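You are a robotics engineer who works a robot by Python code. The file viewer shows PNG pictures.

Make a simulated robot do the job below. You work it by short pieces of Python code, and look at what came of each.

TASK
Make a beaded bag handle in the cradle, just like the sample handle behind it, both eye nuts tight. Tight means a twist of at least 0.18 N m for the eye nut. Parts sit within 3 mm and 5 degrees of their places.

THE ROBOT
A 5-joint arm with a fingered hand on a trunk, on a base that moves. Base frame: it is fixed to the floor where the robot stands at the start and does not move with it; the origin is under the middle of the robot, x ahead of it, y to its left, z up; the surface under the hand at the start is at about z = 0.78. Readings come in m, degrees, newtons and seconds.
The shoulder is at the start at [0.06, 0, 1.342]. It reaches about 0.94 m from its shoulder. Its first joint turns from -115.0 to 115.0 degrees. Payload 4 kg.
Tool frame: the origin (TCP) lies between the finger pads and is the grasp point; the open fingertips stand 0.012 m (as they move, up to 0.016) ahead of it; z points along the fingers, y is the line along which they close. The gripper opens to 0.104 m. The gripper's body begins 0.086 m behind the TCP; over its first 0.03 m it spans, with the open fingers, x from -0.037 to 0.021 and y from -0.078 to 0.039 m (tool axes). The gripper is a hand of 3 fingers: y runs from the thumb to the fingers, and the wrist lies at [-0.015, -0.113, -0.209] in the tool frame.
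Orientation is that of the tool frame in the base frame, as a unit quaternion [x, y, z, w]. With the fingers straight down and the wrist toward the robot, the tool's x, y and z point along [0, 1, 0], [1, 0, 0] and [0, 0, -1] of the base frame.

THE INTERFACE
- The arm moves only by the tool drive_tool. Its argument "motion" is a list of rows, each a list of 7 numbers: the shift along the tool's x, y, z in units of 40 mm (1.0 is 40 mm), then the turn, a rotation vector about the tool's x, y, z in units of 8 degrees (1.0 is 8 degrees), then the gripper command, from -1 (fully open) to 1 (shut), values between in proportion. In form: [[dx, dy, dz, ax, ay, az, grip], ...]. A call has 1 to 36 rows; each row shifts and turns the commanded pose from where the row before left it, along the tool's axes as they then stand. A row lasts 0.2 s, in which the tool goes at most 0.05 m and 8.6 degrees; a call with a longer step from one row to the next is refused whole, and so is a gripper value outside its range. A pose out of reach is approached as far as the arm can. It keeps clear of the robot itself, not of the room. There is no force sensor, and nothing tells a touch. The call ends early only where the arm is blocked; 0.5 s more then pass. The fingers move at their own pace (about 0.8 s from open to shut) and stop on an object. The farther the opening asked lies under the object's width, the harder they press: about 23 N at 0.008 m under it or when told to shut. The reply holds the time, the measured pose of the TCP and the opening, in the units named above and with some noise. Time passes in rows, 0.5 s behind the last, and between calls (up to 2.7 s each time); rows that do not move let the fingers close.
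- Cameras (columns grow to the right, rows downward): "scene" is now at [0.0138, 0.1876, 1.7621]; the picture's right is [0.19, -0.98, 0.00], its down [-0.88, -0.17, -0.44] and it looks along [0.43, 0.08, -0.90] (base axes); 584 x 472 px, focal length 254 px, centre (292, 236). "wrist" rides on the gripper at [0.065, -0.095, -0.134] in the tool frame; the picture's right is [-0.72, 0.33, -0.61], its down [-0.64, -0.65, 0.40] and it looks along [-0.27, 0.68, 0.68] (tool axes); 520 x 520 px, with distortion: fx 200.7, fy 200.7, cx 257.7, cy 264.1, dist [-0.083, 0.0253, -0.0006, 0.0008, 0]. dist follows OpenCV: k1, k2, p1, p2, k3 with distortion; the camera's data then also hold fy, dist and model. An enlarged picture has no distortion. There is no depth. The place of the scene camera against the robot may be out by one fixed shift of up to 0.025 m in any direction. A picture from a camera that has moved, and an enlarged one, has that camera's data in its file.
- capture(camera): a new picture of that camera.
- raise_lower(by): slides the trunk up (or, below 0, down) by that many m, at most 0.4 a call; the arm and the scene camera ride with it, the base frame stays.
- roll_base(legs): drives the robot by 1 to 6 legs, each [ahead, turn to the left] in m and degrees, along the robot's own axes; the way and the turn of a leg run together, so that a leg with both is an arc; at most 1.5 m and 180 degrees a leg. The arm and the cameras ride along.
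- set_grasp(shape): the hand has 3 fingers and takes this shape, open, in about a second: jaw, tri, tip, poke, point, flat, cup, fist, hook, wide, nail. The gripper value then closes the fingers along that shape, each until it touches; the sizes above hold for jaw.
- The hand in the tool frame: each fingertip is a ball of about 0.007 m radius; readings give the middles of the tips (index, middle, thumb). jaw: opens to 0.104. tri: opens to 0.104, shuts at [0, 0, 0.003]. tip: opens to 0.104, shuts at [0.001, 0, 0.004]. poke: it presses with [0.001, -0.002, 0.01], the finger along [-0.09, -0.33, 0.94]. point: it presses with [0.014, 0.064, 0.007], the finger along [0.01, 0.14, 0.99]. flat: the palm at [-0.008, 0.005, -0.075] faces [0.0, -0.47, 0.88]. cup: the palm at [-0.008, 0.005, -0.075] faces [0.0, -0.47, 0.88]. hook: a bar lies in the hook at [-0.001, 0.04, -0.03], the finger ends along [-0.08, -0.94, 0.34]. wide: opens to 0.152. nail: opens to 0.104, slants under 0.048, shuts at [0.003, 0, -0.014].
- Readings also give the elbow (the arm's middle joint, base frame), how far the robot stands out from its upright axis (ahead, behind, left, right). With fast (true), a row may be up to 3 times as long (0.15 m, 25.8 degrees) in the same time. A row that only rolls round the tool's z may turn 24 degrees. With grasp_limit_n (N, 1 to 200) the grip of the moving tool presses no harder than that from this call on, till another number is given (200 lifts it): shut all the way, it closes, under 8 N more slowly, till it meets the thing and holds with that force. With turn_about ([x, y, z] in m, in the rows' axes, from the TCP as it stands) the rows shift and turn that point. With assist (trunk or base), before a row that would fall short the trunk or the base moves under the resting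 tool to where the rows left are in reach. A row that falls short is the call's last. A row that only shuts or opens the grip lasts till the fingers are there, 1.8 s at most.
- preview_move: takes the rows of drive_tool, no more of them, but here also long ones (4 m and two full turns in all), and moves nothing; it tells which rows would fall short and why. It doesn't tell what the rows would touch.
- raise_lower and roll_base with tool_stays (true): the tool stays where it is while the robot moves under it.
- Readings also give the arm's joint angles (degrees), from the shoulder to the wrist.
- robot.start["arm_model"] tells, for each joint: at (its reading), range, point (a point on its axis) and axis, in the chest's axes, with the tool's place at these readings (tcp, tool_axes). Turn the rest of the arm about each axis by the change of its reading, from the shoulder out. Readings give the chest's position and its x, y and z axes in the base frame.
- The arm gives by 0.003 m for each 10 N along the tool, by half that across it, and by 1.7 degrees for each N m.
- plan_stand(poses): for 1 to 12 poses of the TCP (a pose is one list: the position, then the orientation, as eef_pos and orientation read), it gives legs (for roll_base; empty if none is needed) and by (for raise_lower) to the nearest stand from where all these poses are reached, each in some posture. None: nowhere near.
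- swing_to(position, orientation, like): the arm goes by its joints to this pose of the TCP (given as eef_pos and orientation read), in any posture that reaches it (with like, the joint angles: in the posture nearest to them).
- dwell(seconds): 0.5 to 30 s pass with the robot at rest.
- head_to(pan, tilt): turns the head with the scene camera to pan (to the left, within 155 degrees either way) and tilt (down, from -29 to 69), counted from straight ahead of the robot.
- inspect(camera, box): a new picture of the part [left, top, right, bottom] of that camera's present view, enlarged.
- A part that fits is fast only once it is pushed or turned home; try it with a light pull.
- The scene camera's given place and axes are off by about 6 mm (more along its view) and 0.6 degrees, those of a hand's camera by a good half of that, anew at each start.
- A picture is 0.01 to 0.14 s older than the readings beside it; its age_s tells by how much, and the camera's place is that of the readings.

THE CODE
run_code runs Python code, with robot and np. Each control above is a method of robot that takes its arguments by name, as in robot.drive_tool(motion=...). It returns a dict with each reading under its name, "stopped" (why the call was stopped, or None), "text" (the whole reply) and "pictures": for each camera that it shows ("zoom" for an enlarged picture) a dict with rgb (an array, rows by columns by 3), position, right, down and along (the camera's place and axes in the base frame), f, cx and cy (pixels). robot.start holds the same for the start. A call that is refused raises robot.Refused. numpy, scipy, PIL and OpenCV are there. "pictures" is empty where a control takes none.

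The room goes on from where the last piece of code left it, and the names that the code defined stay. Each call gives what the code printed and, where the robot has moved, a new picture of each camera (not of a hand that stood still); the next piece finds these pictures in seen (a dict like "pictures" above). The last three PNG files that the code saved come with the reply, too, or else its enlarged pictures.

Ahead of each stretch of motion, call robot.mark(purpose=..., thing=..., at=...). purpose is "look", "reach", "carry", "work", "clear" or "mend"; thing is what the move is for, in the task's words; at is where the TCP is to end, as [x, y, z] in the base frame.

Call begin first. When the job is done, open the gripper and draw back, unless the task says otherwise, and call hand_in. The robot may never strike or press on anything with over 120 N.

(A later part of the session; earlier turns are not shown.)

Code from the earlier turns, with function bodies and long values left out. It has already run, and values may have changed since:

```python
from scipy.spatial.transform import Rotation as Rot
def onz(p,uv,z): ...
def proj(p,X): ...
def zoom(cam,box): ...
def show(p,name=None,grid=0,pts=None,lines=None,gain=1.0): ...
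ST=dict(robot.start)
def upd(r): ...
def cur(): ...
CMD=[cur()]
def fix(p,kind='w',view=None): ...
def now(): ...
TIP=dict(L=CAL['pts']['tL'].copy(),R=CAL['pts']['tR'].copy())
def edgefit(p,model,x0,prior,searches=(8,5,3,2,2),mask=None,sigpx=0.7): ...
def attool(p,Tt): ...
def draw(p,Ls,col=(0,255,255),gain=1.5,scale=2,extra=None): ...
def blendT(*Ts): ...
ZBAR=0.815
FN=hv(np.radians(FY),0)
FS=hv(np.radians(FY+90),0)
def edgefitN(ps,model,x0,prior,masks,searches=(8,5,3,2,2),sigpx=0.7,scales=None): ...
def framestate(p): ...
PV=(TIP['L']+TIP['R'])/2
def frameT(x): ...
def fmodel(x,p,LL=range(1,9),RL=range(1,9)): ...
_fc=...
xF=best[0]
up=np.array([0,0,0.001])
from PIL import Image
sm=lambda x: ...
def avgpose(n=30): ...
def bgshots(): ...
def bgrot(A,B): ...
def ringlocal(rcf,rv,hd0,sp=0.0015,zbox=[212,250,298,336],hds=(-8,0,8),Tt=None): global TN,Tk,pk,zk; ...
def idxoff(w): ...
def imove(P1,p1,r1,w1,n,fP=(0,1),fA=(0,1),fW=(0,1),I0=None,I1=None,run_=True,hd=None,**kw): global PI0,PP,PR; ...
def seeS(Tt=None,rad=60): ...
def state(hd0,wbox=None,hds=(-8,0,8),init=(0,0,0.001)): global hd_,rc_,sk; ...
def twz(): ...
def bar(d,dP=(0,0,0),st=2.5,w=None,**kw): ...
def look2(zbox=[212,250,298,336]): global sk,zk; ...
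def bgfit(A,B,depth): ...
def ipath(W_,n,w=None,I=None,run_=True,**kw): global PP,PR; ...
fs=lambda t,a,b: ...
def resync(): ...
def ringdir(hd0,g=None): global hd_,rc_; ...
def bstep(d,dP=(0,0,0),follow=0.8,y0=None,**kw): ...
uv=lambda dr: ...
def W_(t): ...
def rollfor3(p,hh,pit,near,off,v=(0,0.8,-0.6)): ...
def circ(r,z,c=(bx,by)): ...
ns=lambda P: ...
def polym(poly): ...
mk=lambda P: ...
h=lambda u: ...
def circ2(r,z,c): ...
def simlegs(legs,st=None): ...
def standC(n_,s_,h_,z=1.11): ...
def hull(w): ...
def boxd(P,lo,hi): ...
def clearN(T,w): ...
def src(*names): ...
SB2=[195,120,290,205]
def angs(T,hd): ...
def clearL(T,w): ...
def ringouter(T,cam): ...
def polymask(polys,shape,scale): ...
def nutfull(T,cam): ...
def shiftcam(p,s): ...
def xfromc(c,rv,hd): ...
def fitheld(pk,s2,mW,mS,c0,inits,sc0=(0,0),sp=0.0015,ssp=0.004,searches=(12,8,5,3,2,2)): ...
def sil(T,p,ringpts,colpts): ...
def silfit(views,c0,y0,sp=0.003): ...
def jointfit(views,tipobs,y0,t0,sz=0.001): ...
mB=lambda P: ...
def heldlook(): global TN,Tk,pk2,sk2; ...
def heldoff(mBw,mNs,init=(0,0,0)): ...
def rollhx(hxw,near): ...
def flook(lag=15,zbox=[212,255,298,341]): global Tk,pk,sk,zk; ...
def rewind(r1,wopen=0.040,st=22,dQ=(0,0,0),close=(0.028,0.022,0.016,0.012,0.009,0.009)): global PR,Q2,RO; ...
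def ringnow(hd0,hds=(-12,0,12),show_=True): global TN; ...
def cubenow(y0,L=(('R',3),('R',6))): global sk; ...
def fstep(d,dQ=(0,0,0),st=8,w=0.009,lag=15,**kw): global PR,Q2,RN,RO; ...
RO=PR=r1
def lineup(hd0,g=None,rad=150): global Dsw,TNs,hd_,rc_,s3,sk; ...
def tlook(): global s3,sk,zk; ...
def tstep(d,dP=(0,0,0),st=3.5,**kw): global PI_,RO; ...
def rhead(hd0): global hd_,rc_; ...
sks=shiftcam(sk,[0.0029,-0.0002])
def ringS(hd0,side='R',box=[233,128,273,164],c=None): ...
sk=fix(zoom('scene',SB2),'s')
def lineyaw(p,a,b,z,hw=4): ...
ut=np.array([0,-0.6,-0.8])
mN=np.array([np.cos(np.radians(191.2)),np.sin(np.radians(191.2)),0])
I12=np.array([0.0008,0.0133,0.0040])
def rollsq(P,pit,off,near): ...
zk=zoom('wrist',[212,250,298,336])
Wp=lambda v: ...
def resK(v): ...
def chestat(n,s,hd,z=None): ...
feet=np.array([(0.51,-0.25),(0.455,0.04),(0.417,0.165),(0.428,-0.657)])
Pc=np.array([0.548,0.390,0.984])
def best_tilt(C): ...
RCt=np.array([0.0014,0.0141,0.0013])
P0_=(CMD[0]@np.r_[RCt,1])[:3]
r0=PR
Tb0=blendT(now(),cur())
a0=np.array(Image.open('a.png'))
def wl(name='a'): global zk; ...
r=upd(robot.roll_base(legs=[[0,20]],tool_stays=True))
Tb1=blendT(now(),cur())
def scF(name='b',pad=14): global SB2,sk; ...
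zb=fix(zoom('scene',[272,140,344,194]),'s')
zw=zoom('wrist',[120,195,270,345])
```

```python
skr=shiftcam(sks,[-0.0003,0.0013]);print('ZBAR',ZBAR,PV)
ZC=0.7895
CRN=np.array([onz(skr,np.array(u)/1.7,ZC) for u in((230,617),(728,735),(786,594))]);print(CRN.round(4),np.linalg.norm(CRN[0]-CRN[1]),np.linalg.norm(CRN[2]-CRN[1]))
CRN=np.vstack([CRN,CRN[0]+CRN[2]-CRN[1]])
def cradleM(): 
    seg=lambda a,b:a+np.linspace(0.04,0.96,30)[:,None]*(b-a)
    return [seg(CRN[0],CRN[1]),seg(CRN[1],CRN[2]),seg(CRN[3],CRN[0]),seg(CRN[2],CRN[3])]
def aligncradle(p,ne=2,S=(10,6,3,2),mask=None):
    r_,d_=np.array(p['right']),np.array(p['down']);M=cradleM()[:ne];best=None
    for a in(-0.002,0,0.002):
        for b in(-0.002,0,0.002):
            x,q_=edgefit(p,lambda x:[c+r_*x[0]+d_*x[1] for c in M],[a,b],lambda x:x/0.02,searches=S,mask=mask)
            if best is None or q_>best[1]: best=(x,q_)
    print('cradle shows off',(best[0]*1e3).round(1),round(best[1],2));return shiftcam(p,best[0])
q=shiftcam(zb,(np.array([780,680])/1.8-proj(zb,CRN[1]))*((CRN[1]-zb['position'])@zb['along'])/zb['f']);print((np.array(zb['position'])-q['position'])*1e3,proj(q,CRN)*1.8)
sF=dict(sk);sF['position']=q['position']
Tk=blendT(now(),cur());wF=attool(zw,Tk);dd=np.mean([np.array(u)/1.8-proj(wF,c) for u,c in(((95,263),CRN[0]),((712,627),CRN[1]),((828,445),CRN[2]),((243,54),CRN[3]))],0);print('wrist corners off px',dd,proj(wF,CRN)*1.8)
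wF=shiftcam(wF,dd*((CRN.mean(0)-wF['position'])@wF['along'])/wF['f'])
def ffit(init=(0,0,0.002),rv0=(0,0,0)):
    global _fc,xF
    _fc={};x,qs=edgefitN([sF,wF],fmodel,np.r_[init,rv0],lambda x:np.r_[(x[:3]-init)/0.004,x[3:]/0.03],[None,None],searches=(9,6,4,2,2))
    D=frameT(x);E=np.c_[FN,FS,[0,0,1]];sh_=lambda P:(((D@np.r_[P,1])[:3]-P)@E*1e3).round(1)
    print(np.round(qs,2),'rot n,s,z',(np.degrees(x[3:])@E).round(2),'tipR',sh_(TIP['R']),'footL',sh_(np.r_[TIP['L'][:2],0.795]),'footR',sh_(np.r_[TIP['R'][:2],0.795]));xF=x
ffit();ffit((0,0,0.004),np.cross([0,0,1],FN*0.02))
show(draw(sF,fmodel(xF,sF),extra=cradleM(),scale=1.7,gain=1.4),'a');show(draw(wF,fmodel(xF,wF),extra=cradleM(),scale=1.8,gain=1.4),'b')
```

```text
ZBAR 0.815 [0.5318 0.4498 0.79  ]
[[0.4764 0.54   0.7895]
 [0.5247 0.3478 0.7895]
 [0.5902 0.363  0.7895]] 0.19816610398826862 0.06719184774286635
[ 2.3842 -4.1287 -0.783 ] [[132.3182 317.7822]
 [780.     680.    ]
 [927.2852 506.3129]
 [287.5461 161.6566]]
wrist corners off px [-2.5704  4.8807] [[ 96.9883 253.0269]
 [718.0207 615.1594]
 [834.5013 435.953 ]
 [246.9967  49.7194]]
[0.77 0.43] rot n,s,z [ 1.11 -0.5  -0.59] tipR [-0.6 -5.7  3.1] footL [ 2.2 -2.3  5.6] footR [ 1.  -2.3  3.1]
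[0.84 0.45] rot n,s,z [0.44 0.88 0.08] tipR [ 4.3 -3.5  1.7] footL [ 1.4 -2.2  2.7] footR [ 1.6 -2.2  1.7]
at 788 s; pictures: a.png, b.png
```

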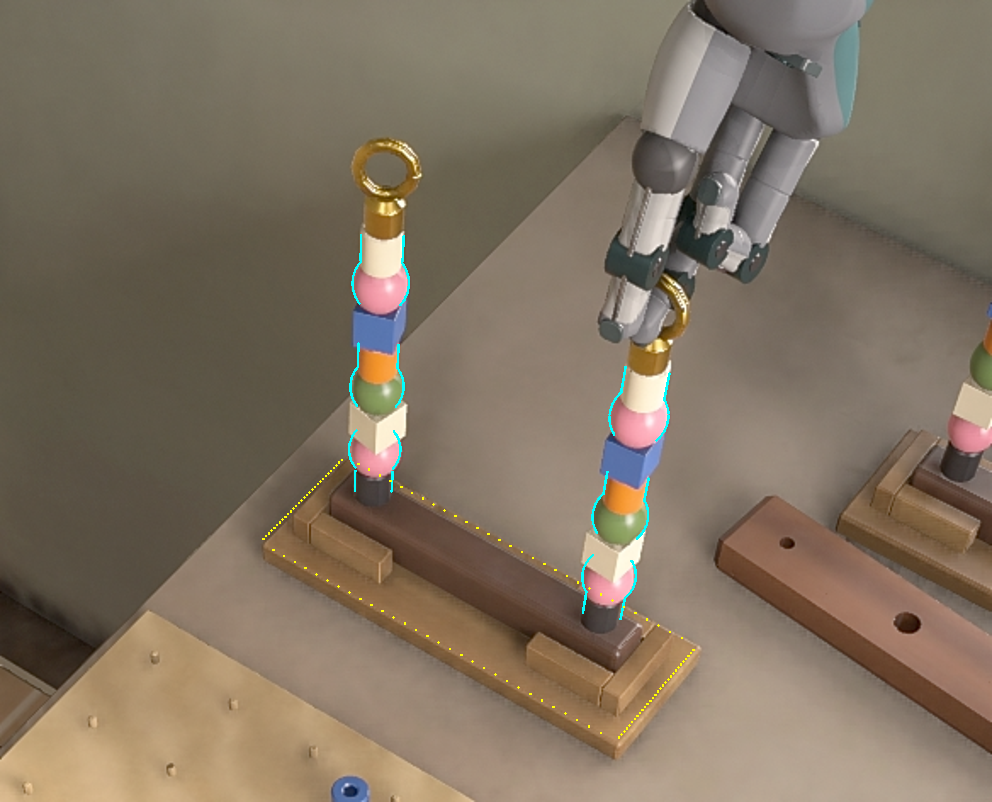

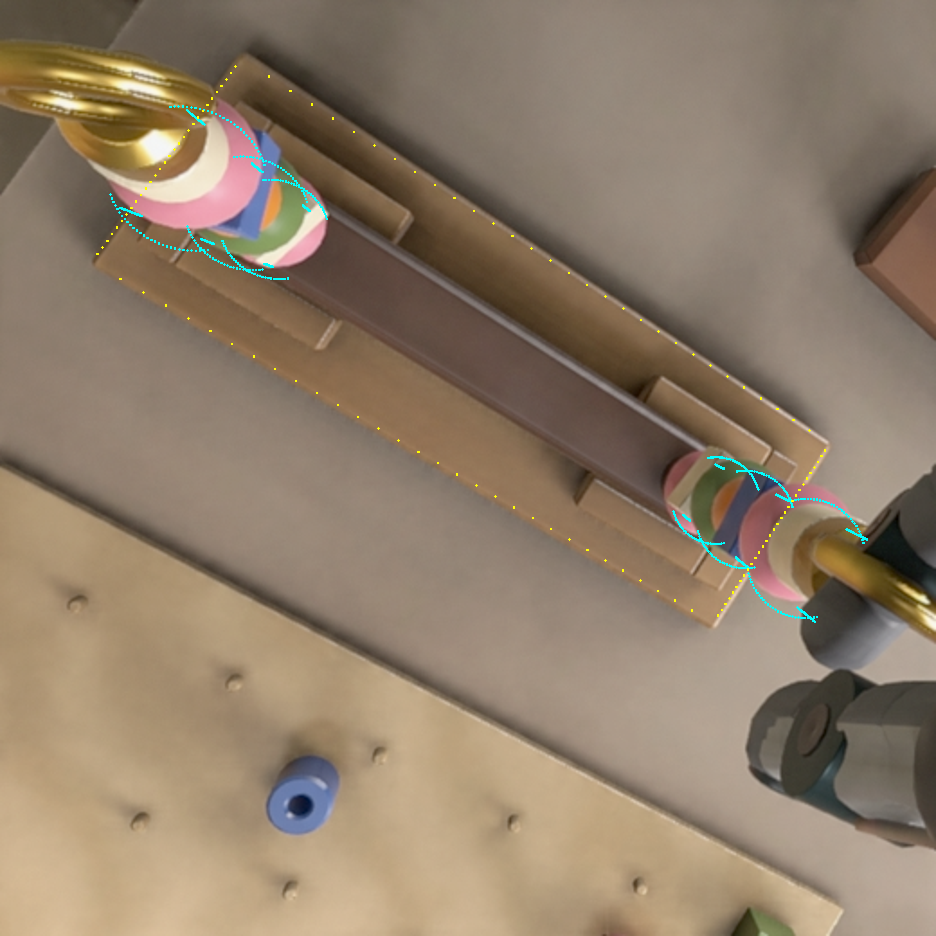

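```python
print({k:v for k,v in ST.items() if k not in('text',)})
print(FN,FS,mN,Pc,I12,ut,feet)
scF('b');wl('a')
show(robot.capture(camera='scene')['pictures']['scene']['rgb'],'c')
```

```text
{'stopped': None, 't': 788.5, 'eef_pos': [0.5357, 0.3895, 0.9918], 'orientation': [0.633, 0.705, -0.239, -0.211], 'opening': 0.0049, 'shape': 'tip', 'fingertips': [[0.0009, 0.0112, 0.0042], [-0.0096, -0.0041, -0.0471], [-0.0001, -0.0102, 0.0029]], 'joint angles': [-17.2, 45.2, 0.0, 67.6, 0.0, 67.5, 49.1], 'elbow': [0.381, 0.099, 1.3294], 'trunk travel left (down, up)': [-0.63, 0.36], 'robot x, y, heading': [0.1784, -0.1581, 38.3], 'stands out': [0.699, 0.286, 0.326, 0.326], 'chest position': [0.1795, -0.1589, 1.1173], 'chest axes': [[0.7869, 0.6171, -0.0003], [-0.6171, 0.7869, -0.0003], [0.0001, 0.0004, 1.0]], 'head pan, tilt': [11.1, 64.2], 'pictures': {'scene': {'position': array([0.0138, 0.1876, 1.7621]), 'right': array([ 0.1933, -0.9811,  0.0002]), 'down': array([-0.883, -0.174, -0.436]), 'along': array([ 0.4278,  0.0841, -0.9   ]), 'f': 254.5, 'cx': 292.0, 'cy': 236.0, 'age_s': 0.04, 'rgb': array([[[105,  98,  79],
        [105,  98,  80],
        [104,  97,  80],
        ...,
        [149, 164, 139],
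        [150, 166, 141],
        [150, 167, 141]],

       [[106,  99,  81],
        [104,  98,  80],
        [104,  97,  79],
        ...,
        [150, 165, 139],
        [150, 165, 140],
        [150, 166, 141]],

       [[104,  98,  81],
        [104,  98,  80],
        [106,  99,  81],
        ...,
        [150, 165, 139],
        [149, 165, 140],
        [147, 163, 139]],

       ...,

       [[208,  99,  93],
        [215, 107, 101],
        [210, 105,  98],
        ...,
        [ 15,   9,   6],
        [ 17,  11,   6],
        [ 24,  16,  10]],

       [[208, 102,  97],
        [212, 106,  99],
        [209, 105,  98],
        ...,
        [ 14,   8,   6],
        [ 17,  10,   6],
        [ 21,  14,   8]],

       [[211, 105,  98],
        [209, 103,  97],
        [206, 101,  95],
        ...,
        [ 14,   7,   6],
        [ 15,   7,   5],
        [ 23,  15,  10]]], shape=(472, 584, 3), dtype=uint8)}, 'wrist': {'position': array([0.2115, 0.212 , 1.0961]), 'right': array([ 0.4253, -0.6129,  0.6659]), 'down': array([ 0.0425, -0.7214, -0.6913]), 'along': array([ 0.904 ,  0.3224, -0.2807]), 'f': 200.7, 'cx': 257.7, 'cy': 264.1, 'fy': 200.7, 'dist': array([-0.083 ,  0.0253, -0.0006,  0.0008,  0.    ]), 'model': 'radial', 'age_s': 0.053, 'rgb': array([[[145, 144, 124],
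        [144, 143, 124],
        [145, 143, 124],
        ...,
        [ 92,  87,  72],
        [ 92,  86,  72],
        [ 92,  85,  72]],

       [[146, 144, 125],
        [144, 142, 123],
        [144, 142, 122],
        ...,
        [ 92,  87,  73],
        [ 92,  87,  73],
        [ 92,  86,  72]],

       [[147, 145, 125],
        [146, 144, 125],
        [147, 144, 125],
        ...,
        [ 91,  87,  73],
        [ 92,  87,  73],
        [ 92,  87,  73]],

       ...,

       [[104,  74,  46],
        [105,  74,  45],
        [105,  74,  45],
        ...,
        [ 38,  35,  28],
        [ 36,  33,  27],
        [ 35,  32,  27]],

       [[103,  72,  45],
        [104,  73,  45],
        [105,  73,  46],
        ...,
        [ 41,  37,  30],
        [ 38,  35,  28],
        [ 36,  33,  27]],

       [[103,  71,  43],
        [104,  71,  43],
        [104,  73,  44],
        ...,
        [ 43,  38,  31],
        [ 40,  36,  30],
        [ 38,  34,  29]]], shape=(520, 520, 3), dtype=uint8)}}, 'arm_model': {'at': [-36.26, 58.3, 0.0, 146.46, 0.0, -90.35, 2.52], 'range': [[-112.0, 112.0], [-18.0, 155.0], [0.0, 0.0], [2.0, 147.0], [0.0, 0.0], [-115.0, 115.0], [-172.0, 172.0]], 'point': [[0.06, -0.0002, -0.0999], [0.06, -0.0002, 0.0001], [0.1298, 0.051, 0.0536], [0.3086, 0.1821, 0.1467], [0.2977, 0.1741, 0.028], [0.2162, 0.1144, -0.191], [0.2677, 0.1521, -0.22]], 'axis': [[0.0, 0.0002, -1.0], [-0.5914, 0.8063, 0.0001], [0.0, 0.0, 0.0], [-0.5914, 0.8063, 0.0001], [0.0, 0.0, 0.0], [-0.5914, 0.8063, 0.0001], [0.7343, 0.5387, -0.413]], 'slides': [False, False, False, False, False, False, False], 'tcp': [0.3677, 0.2462, -0.3198], 'tool_axes': [[-0.5762, 0.8163, 0.0401], [0.7285, 0.4907, 0.478], [0.3705, 0.3047, -0.8774]]}, "joints allow a turn about the tool's z of": [0.0,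 0.0], 'out of reach, approached as far as the arm can': "row 9 (row 9: the arm can't take that pose from this posture; short by 0.007 m and 4.0 degrees)", 'cut short': 'leg 2'}
[0.9699 0.2436 0.    ] [-0.2436  0.9699  0.    ] [-0.981  -0.1942  0.    ] [0.548 0.39  0.984] [0.0008 0.0133 0.004 ] [ 0.  -0.6 -0.8] [[ 0.51  -0.25 ]
 [ 0.455  0.04 ]
 [ 0.417  0.165]
 [ 0.428 -0.657]]
frame (right, down mm) L1: [3.4 0.5] L5: [2.8 3. ] R1: [1.2 0.5] R5: [0.4 2.7]
at 788 s; pictures: b.png, a.png, c.png
```

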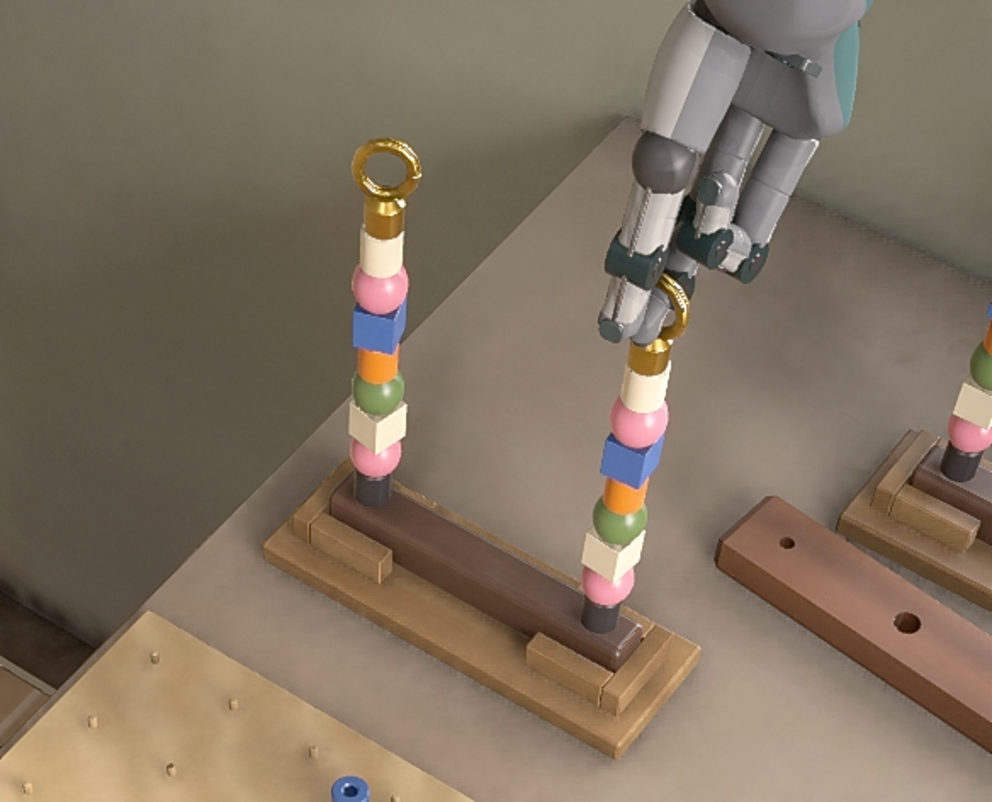

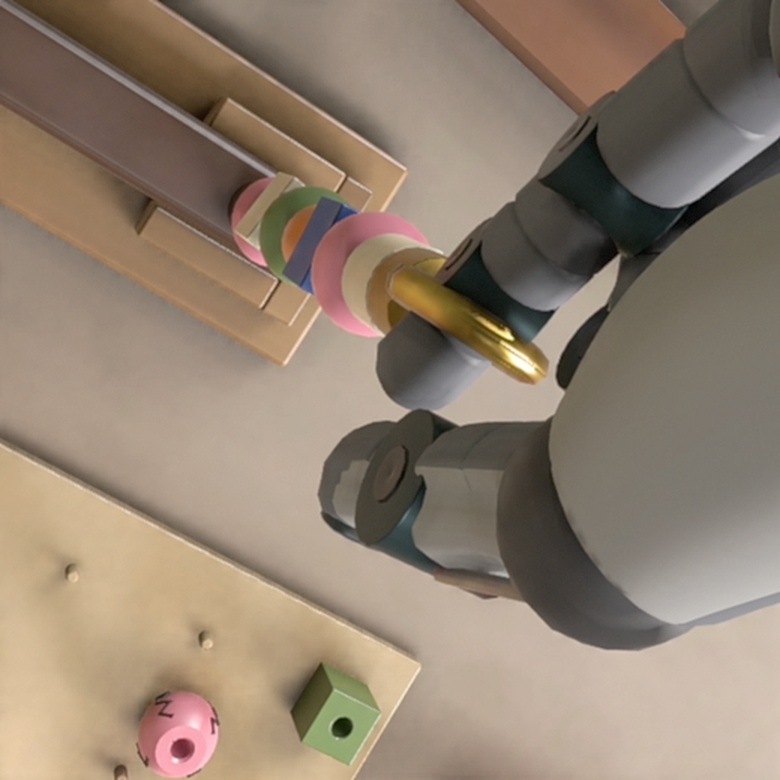

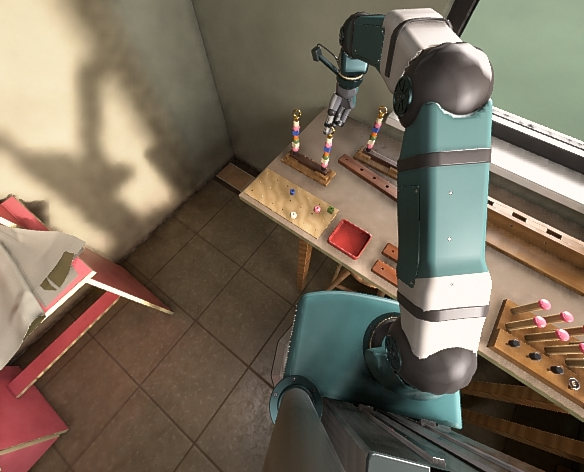

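```python
def evalpath(legs,z=1.2):
    S=simlegs(legs);P=np.c_[S[:,:2]@FN[:2],S[:,:2]@FS[:2]];cl=min(np.linalg.norm(P-f,axis=1).min() for f in feet)
    n_,s_=P[-1];print(legs,'-> n %.3f s %.3f hd %.0f clear %.3f'%(n_,s_,S[-1,2],cl),[ (z_,best_tilt(chestat(n_,s_,S[-1,2],z_))) for z_ in z])
for legs in ([[0,75],[0.2,0]],[[0,75],[0.25,0]],[[0,75],[0.21,0],[0,-40]],[[0,90],[0.22,-40]],[[0,100],[0.22,-60]],[[0,85],[0.3,-20]],[[0,80],[0.3,-5]]):
    evalpath(legs,(1.117,1.2,1.26))
```

```text
[[0, 75], [0.2, 0]] -> n 0.103 s 0.001 hd 113 clear 0.354 [(1.117, (np.float64(206.0), 21, np.float64(24.5), [83.0, 71.0, 24.0, 111.0, 21.0])), (1.2, (np.float64(208.0), 22, np.float64(26.4), [83.0, 81.0, 19.0, 108.0, 22.0])), (1.26, (np.float64(207.0), 22, np.float64(25.5), [83.0, 85.0, 21.0, 102.0, 22.0]))]
[[0, 75], [0.25, 0]] -> n 0.095 s 0.050 hd 113 clear 0.342 [(1.117, (np.float64(208.0), 16, np.float64(27.1), [88.0, 74.0, 20.0, 114.0, 16.0])), (1.2, (np.float64(209.0), 17, np.float64(28.1), [88.0, 80.0, 21.0, 108.0, 17.0])), (1.26, (np.float64(208.0), 16, np.float64(27.1), [88.0, 85.0, 21.0, 102.0, 16.0]))]
[[0, 75], [0.21, 0], [0, -40]] -> n 0.101 s 0.011 hd 73 clear 0.352 [(1.117, (np.float64(215.0), 24, np.float64(32.7), [42.0, 68.0, 34.0, 113.0, 24.0])), (1.2, (np.float64(218.0), 25, np.float64(35.4), [42.0, 80.0, 26.0, 113.0, 25.0])), (1.26, (np.float64(217.0), 25, np.float64(34.5), [42.0, 86.0, 22.0, 109.0, 25.0]))]
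[[0, 90], [0.22, -40]] -> n 0.119 s 0.018 hd 88 clear 0.332 [(1.117, (np.float64(217.0), 23, np.float64(34.8), [58.0, 68.0, 35.0, 114.0, 23.0])), (1.2, (np.float64(220.0), 24, np.float64(37.5), [58.0, 80.0, 27.0, 114.0, 24.0])), (1.26, (np.float64(219.0), 24, np.float64(36.6), [58.0, 86.0, 23.0, 110.0, 24.0]))]
[[0, 100], [0.22, -60]] -> n 0.119 s 0.013 hd 78 clear 0.335 [(1.117, (np.float64(218.0), 25, np.float64(35.4), [47.0, 66.0, 38.0, 113.0, 25.0])), (1.2, (np.float64(222.0), 26, np.float64(39.0), [47.0, 79.0, 28.0, 115.0, 26.0])), (1.26, (np.float64(221.0), 26, np.float64(38.1), [47.0, 86.0, 23.0, 111.0, 26.0]))]
[[0, 85], [0.3, -20]] -> n 0.087 s 0.098 hd 103 clear 0.337 [(1.117, (np.float64(210.0), 11, np.float64(29.6), [82.0, 71.0, 27.0, 113.0, 11.0])), (1.2, (np.float64(212.0), 12, np.float64(31.6), [82.0, 81.0, 21.0, 110.0, 12.0])), (1.26, (np.float64(211.0), 11, np.float64(30.6), [82.0, 86.0, 20.0, 105.0, 11.0]))]
[[0, 80], [0.3, -5]] -> n 0.074 s 0.097 hd 113 clear 0.350 [(1.117, (np.float64(204.0), 11, np.float64(23.8), [92.0, 72.0, 22.0, 110.0, 11.0])), (1.2, (np.float64(205.0), 11, np.float64(24.7), [92.0, 78.0, 24.0, 103.0, 11.0])), (1.26, (np.float64(205.0), 11, np.float64(24.7), [92.0, 86.0, 17.0, 101.0, 11.0]))]
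at 788 s; pictures: none, as the robot has not moved
```

```python
sc=fix(robot.capture(camera='scene')['pictures']['scene'],'s');print('chair tip',onz(sc,(172,312),0),onz(sc,(62,432),0))
TH0=now();print(TH0[:3,3])
robot.mark(purpose='mend',thing='right eye nut',at=[0.536,0.39,0.992])
r=upd(robot.roll_base(legs=[[0,40]],tool_stays=True));print(r['text'][:600])
T=now();print('drift',((T[:3,3]-TH0[:3,3])*1e3).round(1),np.degrees(Rot.from_matrix(T[:3,:3]@TH0[:3,:3].T).as_rotvec()).round(2));wl('a')
```

```text
chair tip [-0.301   0.6322  0.    ] [-0.985   0.4698  0.    ]
[0.5381 0.3891 0.9925]
t: 795.3
eef_pos: [0.535, 0.3887, 0.99]
orientation: [0.63, 0.708, -0.241, -0.21]
opening: 0.0056
shape: tip
fingertips: [[0.0008, 0.0096, 0.0041], [-0.0096, -0.0041, -0.0471], [-0.0001, -0.0102, 0.0029]]
joint angles: [26.6, 46.1, 0.0, 66.0, 0.0, 68.3, 44.9]
elbow: [0.3606, 0.1124, 1.3241]
trunk travel left (down, up): [-0.63, 0.36]
robot x, y, heading: [0.1777, -0.1561, 78.4]
stands out: [0.693, 0.286, 0.326, 0.327]
chest position: [0.1794, -0.1593, 1.1173]
chest axes: [[0.2024, 0.9793, -0.0003], [-0.9793, 0.2024, 0.0], [0.0001, 0.0002, 1.0]]
head pan, tilt: [11.1, 64.2]
drift [-2.7  1.3 -1.4] [-0.08  0.18  0.53]
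at 795 s; pictures: scene, wrist, a.png
```

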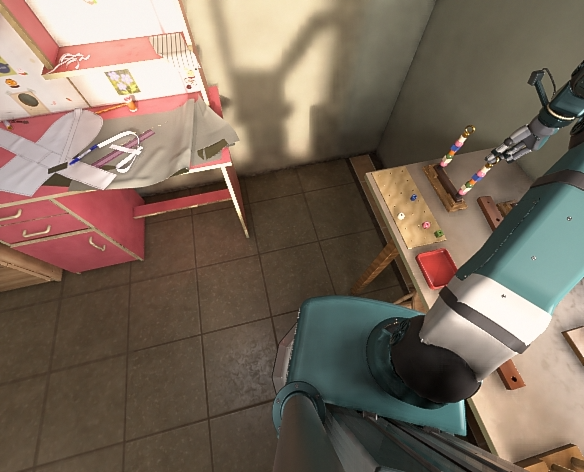

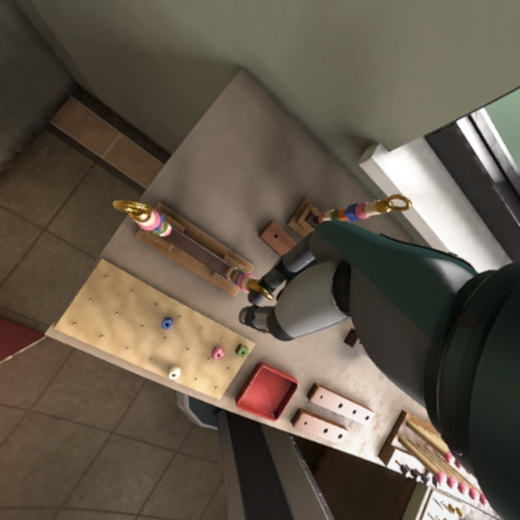

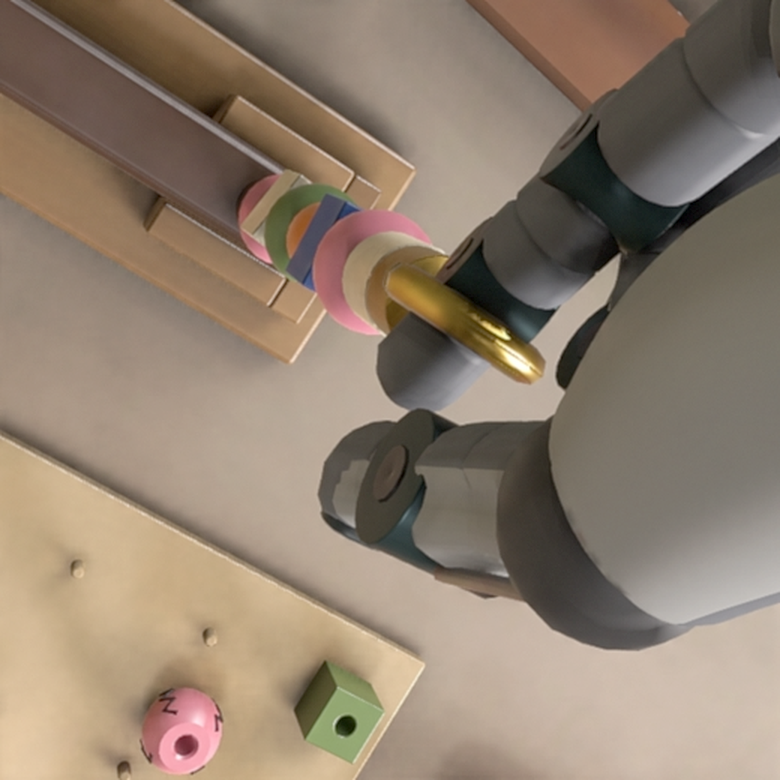

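```python
def bstep(legs):
    r=upd(robot.roll_base(legs=legs,tool_stays=True));x,y,hh=r['robot x, y, heading']
    print(r['t'],r['stopped'],r.get('cut short'),'base',x,y,hh,'n,s',round(x*FN[0]+y*FN[1],3),round(x*FS[0]+y*FS[1],3),r['joint angles'],'eef',r['eef_pos'],'tips',r['fingertips'][0])
    T=now();print('drift',((T[:3,3]-TH0[:3,3])*1e3).round(1),np.degrees(Rot.from_matrix(T[:3,:3]@TH0[:3,:3].T).as_rotvec()).round(2));wl('a');return r
r=bstep([[0,34.5]])
```

```text
801.3 None None base 0.1796 -0.157 112.9 n,s 0.136 -0.196 [63.4, 51.4, 0.0, 56.6, 0.0, 72.4, 42.8] eef [0.5319, 0.391, 0.9918] tips [0.0014, 0.0095, 0.0044]
drift [-3.9  2.6 -0.4] [-0.19  0.35  0.61]
at 802 s; pictures: scene, wrist, a.png
```

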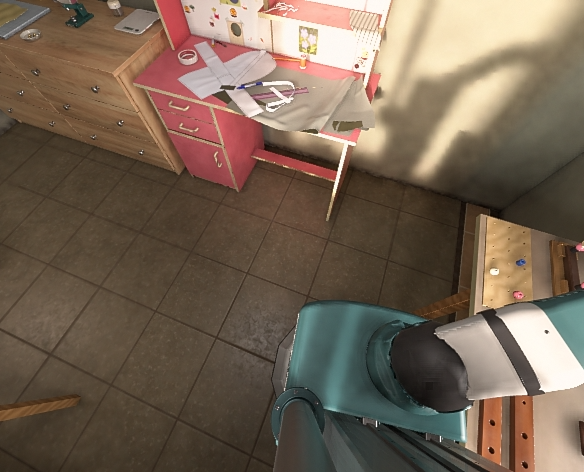

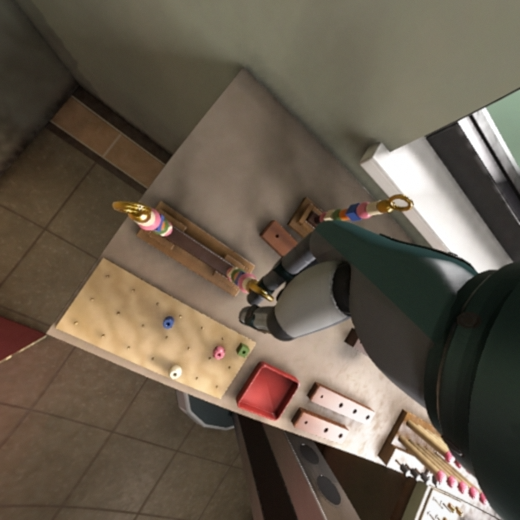

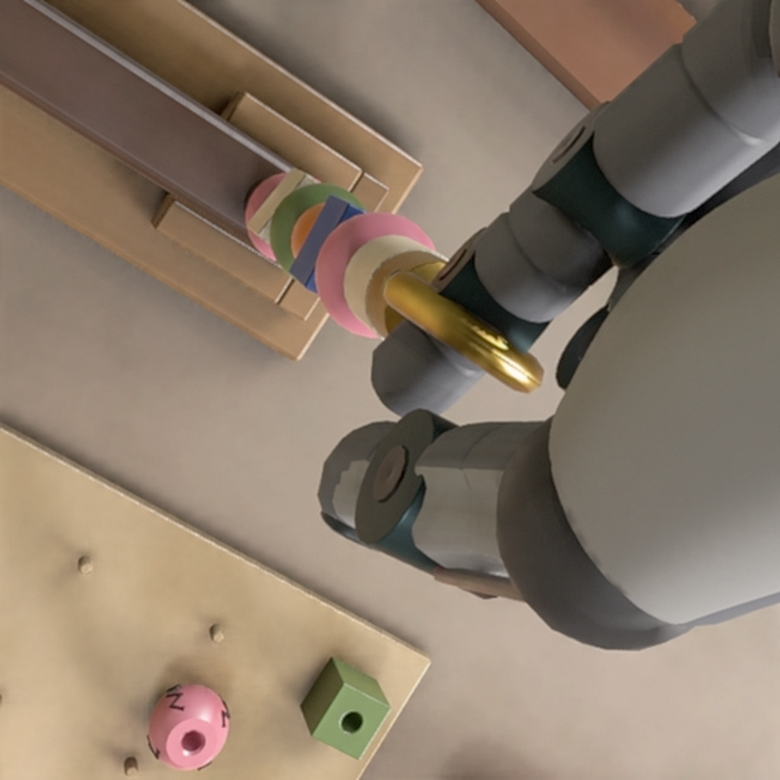

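```python
r=bstep([[0.10,0]])
```

```text
804.2 None None base 0.1417 -0.0654 112.9 n,s 0.121 -0.098 [72.0, 43.5, 0.0, 70.8, 0.0, 66.2, 34.2] eef [0.5313, 0.3888, 0.99] tips [0.0008, 0.0073, 0.0044]
drift [-4.   1.4 -1.2] [-0.06  0.23  0.59]
at 804 s; pictures: scene, wrist, a.png
```

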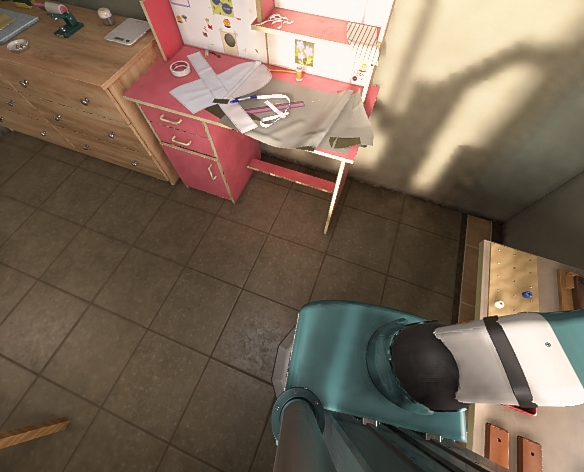

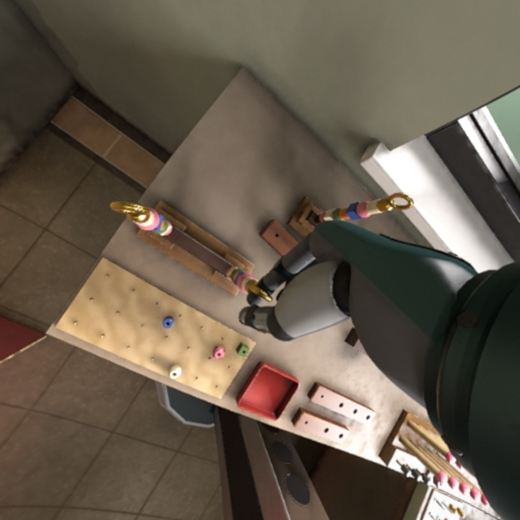

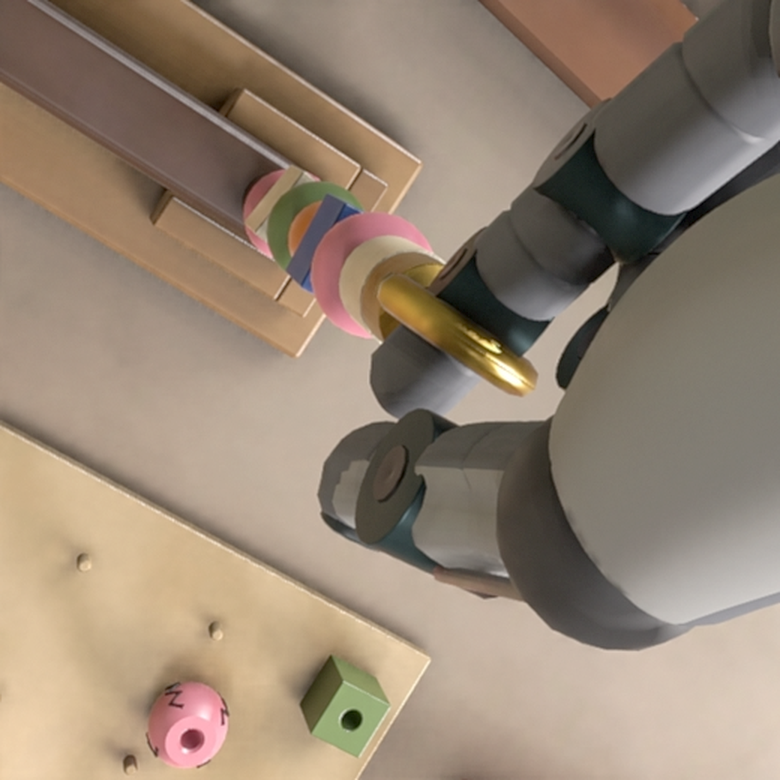

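```python
r=bstep([[0.105,0]])
x,y,hh=ST['robot x, y, heading'];P=np.array([x*FN[0]+y*FN[1],x*FS[0]+y*FS[1]]);print(np.linalg.norm(feet-P,axis=1))
for t in(-40,-55,-70): evalpath([[0,t]],(1.117,1.16,1.2,1.26))
```

```text
807.0 None None base 0.1015 0.0272 113.0 n,s 0.105 0.002 [82.0, 39.3, 0.0, 78.2, 0.0, 62.9, 24.2] eef [0.5327, 0.3894, 0.9891] tips [0.0012, 0.009, 0.004]
drift [-3.8  1.  -1.8] [0.01 0.25 0.6 ]
[0.4768 0.352  0.3521 0.7336]
[[0, -40]] -> n 0.105 s 0.002 hd 73 clear 0.352 [(1.117, (np.float64(216.0), 26, np.float64(33.3), [40.0, 69.0, 32.0, 115.0, 26.0])), (1.16, (np.float64(218.0), 26, np.float64(35.1), [40.0, 75.0, 28.0, 115.0, 26.0])), (1.2, (np.float64(218.0), 26, np.float64(35.1), [40.0, 79.0, 27.0, 112.0, 26.0])), (1.26, (np.float64(218.0), 26, np.float64(35.1), [40.0, 89.0, 17.0, 112.0, 26.0]))]
[[0, -55]] -> n 0.105 s 0.002 hd 58 clear 0.352 [(1.117, (np.float64(217.0), 28, np.float64(33.8), [24.0, 67.0, 37.0, 113.0, 28.0])), (1.16, (np.float64(219.0), 28, np.float64(35.6), [24.0, 72.0, 34.0, 113.0, 28.0])), (1.2, (np.float64(220.0), 29, np.float64(36.5), [24.0, 78.0, 30.0, 112.0, 29.0])), (1.26, (np.float64(220.0), 29, np.float64(36.5), [24.0, 87.0, 21.0, 112.0, 29.0]))]
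[[0, -70]] -> n 0.105 s 0.002 hd 43 clear 0.352 [(1.117, (np.float64(218.0), 30, np.float64(34.2), [7.0, 66.0, 38.0, 114.0, 30.0])), (1.16, (np.float64(220.0), 31, np.float64(36.0), [7.0, 72.0, 34.0, 113.0, 31.0])), (1.2, (np.float64(221.0), 31, np.float64(36.8), [7.0, 78.0, 31.0, 113.0, 31.0])), (1.26, (np.float64(221.0), 31, np.float64(36.8), [7.0, 87.0, 23.0, 112.0, 31.0]))]
at 807 s; pictures: scene, wrist, a.png
```

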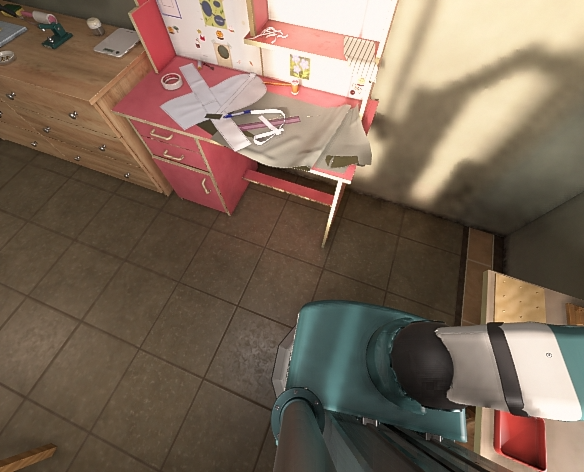

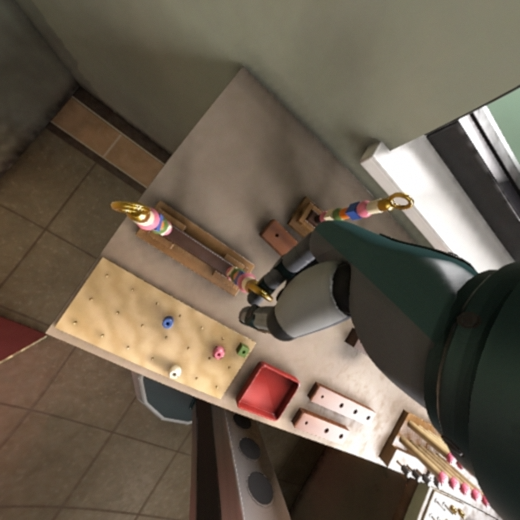

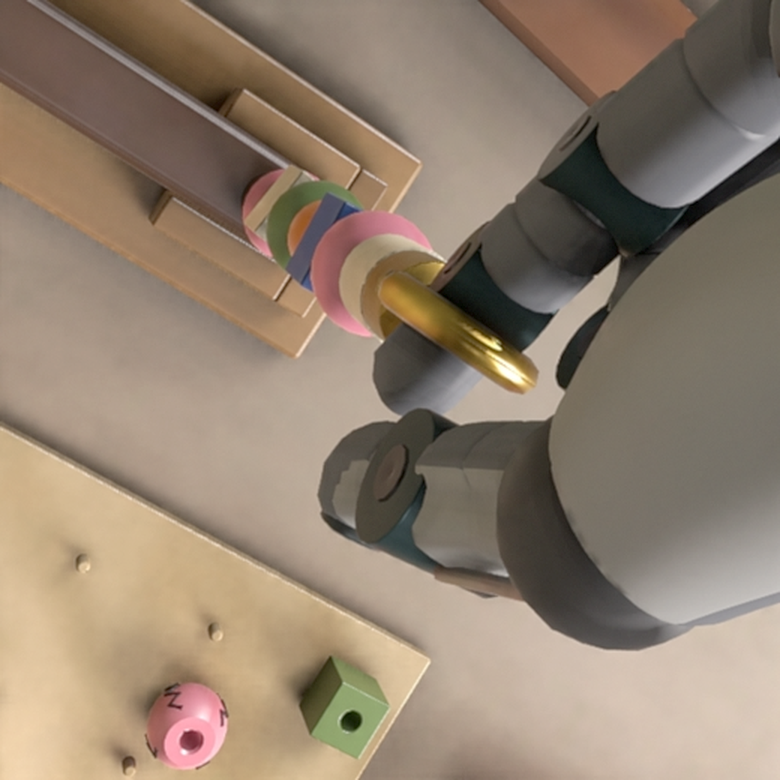

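```python
r=bstep([[0,-58]]);scF('b')
```

```text
815.8 None None base 0.0982 0.029 55.3 n,s 0.102 0.004 [20.2, 32.2, 0.0, 90.4, 0.0, 58.1, 28.0] eef [0.5297, 0.3913, 0.9898] tips [0.002, 0.0067, 0.0039]
drift [-5.5  1.7 -2.9] [-0.21  0.45  0.82]
frame (right, down mm) L1: [2.2 4.2] L5: [5.8 2.9] R1: [3.  4.2] R5: [1.6 3.5]
at 816 s; pictures: scene, wrist, a.png, b.png
```

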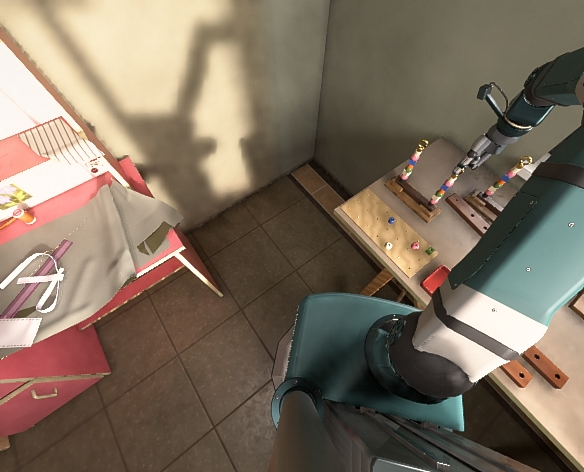

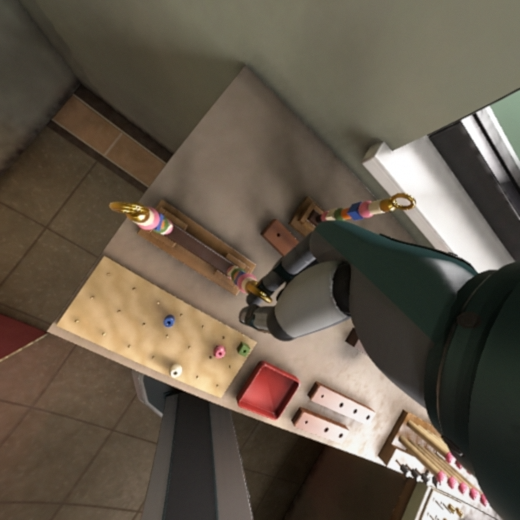

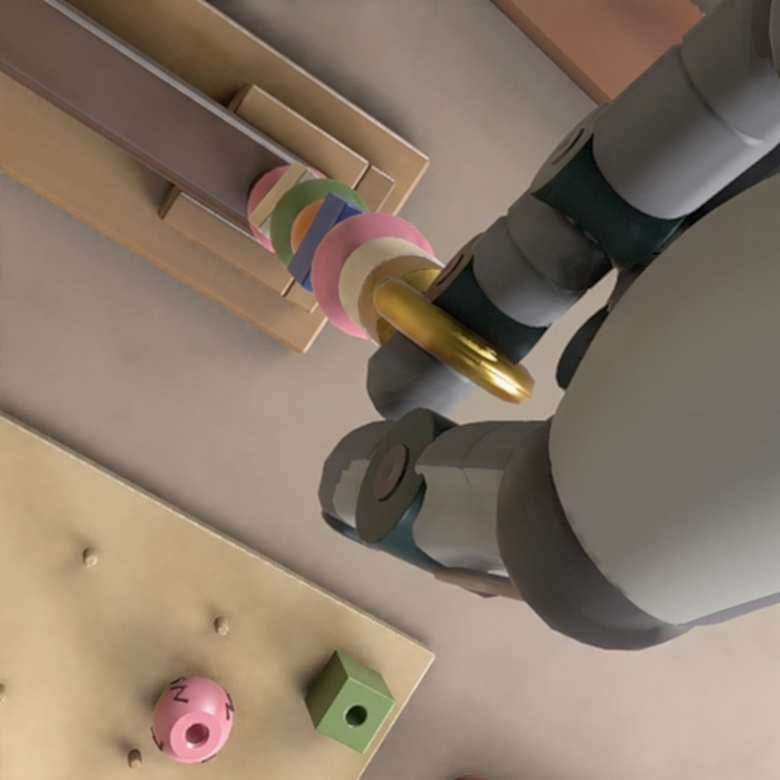

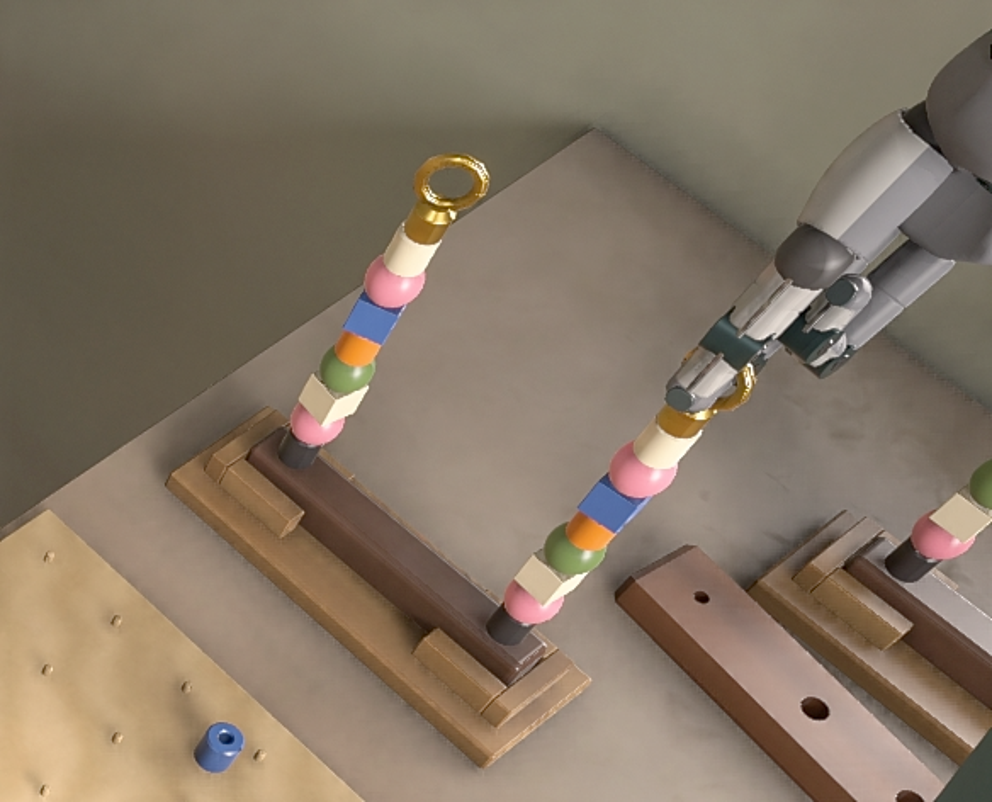

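```python
r=upd(robot.raise_lower(by=0.07,tool_stays=True));print(r['t'],r['stopped'],r['joint angles'],r['chest position'],r['eef_pos'],r['fingertips'])
T=now();print('drift',((T[:3,3]-TH0[:3,3])*1e3).round(1),np.degrees(Rot.from_matrix(T[:3,:3]@TH0[:3,:3].T).as_rotvec()).round(2));wl('a')
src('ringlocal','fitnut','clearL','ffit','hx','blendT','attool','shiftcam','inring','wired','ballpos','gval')
```

```text
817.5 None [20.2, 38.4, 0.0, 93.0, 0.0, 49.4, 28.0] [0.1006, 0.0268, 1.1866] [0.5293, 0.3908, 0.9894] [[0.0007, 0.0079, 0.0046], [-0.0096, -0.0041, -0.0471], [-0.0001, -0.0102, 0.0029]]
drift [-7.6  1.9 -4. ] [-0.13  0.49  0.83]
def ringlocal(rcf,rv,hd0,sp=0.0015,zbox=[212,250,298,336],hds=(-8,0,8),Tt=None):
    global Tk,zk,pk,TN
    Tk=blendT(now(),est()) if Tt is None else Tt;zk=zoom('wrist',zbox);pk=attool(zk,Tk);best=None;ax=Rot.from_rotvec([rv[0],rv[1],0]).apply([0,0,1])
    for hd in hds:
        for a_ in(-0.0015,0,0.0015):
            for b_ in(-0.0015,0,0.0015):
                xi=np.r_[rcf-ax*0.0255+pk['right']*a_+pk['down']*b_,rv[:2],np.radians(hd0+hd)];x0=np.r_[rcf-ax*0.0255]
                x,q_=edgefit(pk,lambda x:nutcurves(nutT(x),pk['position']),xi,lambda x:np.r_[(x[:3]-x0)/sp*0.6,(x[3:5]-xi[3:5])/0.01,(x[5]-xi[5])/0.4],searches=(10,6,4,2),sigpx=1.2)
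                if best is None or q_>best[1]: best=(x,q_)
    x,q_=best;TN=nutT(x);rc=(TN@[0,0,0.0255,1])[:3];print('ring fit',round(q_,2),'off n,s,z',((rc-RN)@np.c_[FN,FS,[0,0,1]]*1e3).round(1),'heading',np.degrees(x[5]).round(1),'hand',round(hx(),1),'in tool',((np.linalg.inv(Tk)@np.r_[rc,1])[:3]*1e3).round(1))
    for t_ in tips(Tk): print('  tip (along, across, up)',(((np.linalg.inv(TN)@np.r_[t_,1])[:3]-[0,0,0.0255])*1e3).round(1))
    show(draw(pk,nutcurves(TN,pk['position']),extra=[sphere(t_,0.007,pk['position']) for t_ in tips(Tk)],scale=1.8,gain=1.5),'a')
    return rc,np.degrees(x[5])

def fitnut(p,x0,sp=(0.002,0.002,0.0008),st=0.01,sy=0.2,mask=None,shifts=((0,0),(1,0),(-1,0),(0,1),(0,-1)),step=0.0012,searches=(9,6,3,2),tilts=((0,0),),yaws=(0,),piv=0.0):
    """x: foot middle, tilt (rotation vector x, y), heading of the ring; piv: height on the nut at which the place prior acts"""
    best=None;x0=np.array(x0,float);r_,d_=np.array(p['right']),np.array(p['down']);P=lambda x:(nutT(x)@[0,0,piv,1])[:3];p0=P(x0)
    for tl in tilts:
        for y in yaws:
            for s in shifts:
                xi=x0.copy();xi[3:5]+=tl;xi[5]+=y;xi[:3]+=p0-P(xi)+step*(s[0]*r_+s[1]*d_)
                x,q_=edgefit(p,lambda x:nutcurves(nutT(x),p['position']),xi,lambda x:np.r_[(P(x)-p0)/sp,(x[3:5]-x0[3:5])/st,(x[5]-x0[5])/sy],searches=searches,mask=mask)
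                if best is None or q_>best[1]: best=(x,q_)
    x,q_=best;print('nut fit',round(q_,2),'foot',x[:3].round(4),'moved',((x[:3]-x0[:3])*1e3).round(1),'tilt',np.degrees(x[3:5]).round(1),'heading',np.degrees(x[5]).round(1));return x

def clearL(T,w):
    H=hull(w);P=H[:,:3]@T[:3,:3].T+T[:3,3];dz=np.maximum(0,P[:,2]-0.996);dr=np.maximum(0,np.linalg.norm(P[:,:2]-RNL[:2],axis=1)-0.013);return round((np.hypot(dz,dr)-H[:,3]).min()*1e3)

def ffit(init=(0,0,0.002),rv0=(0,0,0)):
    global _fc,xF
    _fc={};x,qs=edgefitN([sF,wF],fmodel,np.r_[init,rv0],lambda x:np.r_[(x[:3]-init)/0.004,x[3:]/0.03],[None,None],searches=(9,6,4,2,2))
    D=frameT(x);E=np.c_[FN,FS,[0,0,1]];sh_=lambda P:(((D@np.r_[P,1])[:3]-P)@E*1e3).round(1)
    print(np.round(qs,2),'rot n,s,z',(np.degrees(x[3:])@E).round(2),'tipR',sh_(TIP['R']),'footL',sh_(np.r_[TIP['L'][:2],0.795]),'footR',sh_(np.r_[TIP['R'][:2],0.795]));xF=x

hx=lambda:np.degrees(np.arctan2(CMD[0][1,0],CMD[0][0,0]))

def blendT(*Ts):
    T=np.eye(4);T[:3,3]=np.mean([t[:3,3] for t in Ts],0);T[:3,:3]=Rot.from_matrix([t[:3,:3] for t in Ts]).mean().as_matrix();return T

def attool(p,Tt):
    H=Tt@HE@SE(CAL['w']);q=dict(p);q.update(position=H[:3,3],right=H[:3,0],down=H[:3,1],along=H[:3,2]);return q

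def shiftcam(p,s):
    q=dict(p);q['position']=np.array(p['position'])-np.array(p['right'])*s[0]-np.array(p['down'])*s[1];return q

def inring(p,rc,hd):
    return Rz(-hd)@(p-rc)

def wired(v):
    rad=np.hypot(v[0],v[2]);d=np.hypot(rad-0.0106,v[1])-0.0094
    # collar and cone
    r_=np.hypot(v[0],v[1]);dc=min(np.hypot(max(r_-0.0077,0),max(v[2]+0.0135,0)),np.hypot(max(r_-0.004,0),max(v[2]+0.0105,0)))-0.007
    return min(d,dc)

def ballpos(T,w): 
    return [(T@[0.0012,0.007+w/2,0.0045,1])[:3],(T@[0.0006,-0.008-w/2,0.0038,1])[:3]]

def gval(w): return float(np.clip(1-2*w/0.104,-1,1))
at 818 s; pictures: scene, wrist, a.png
```

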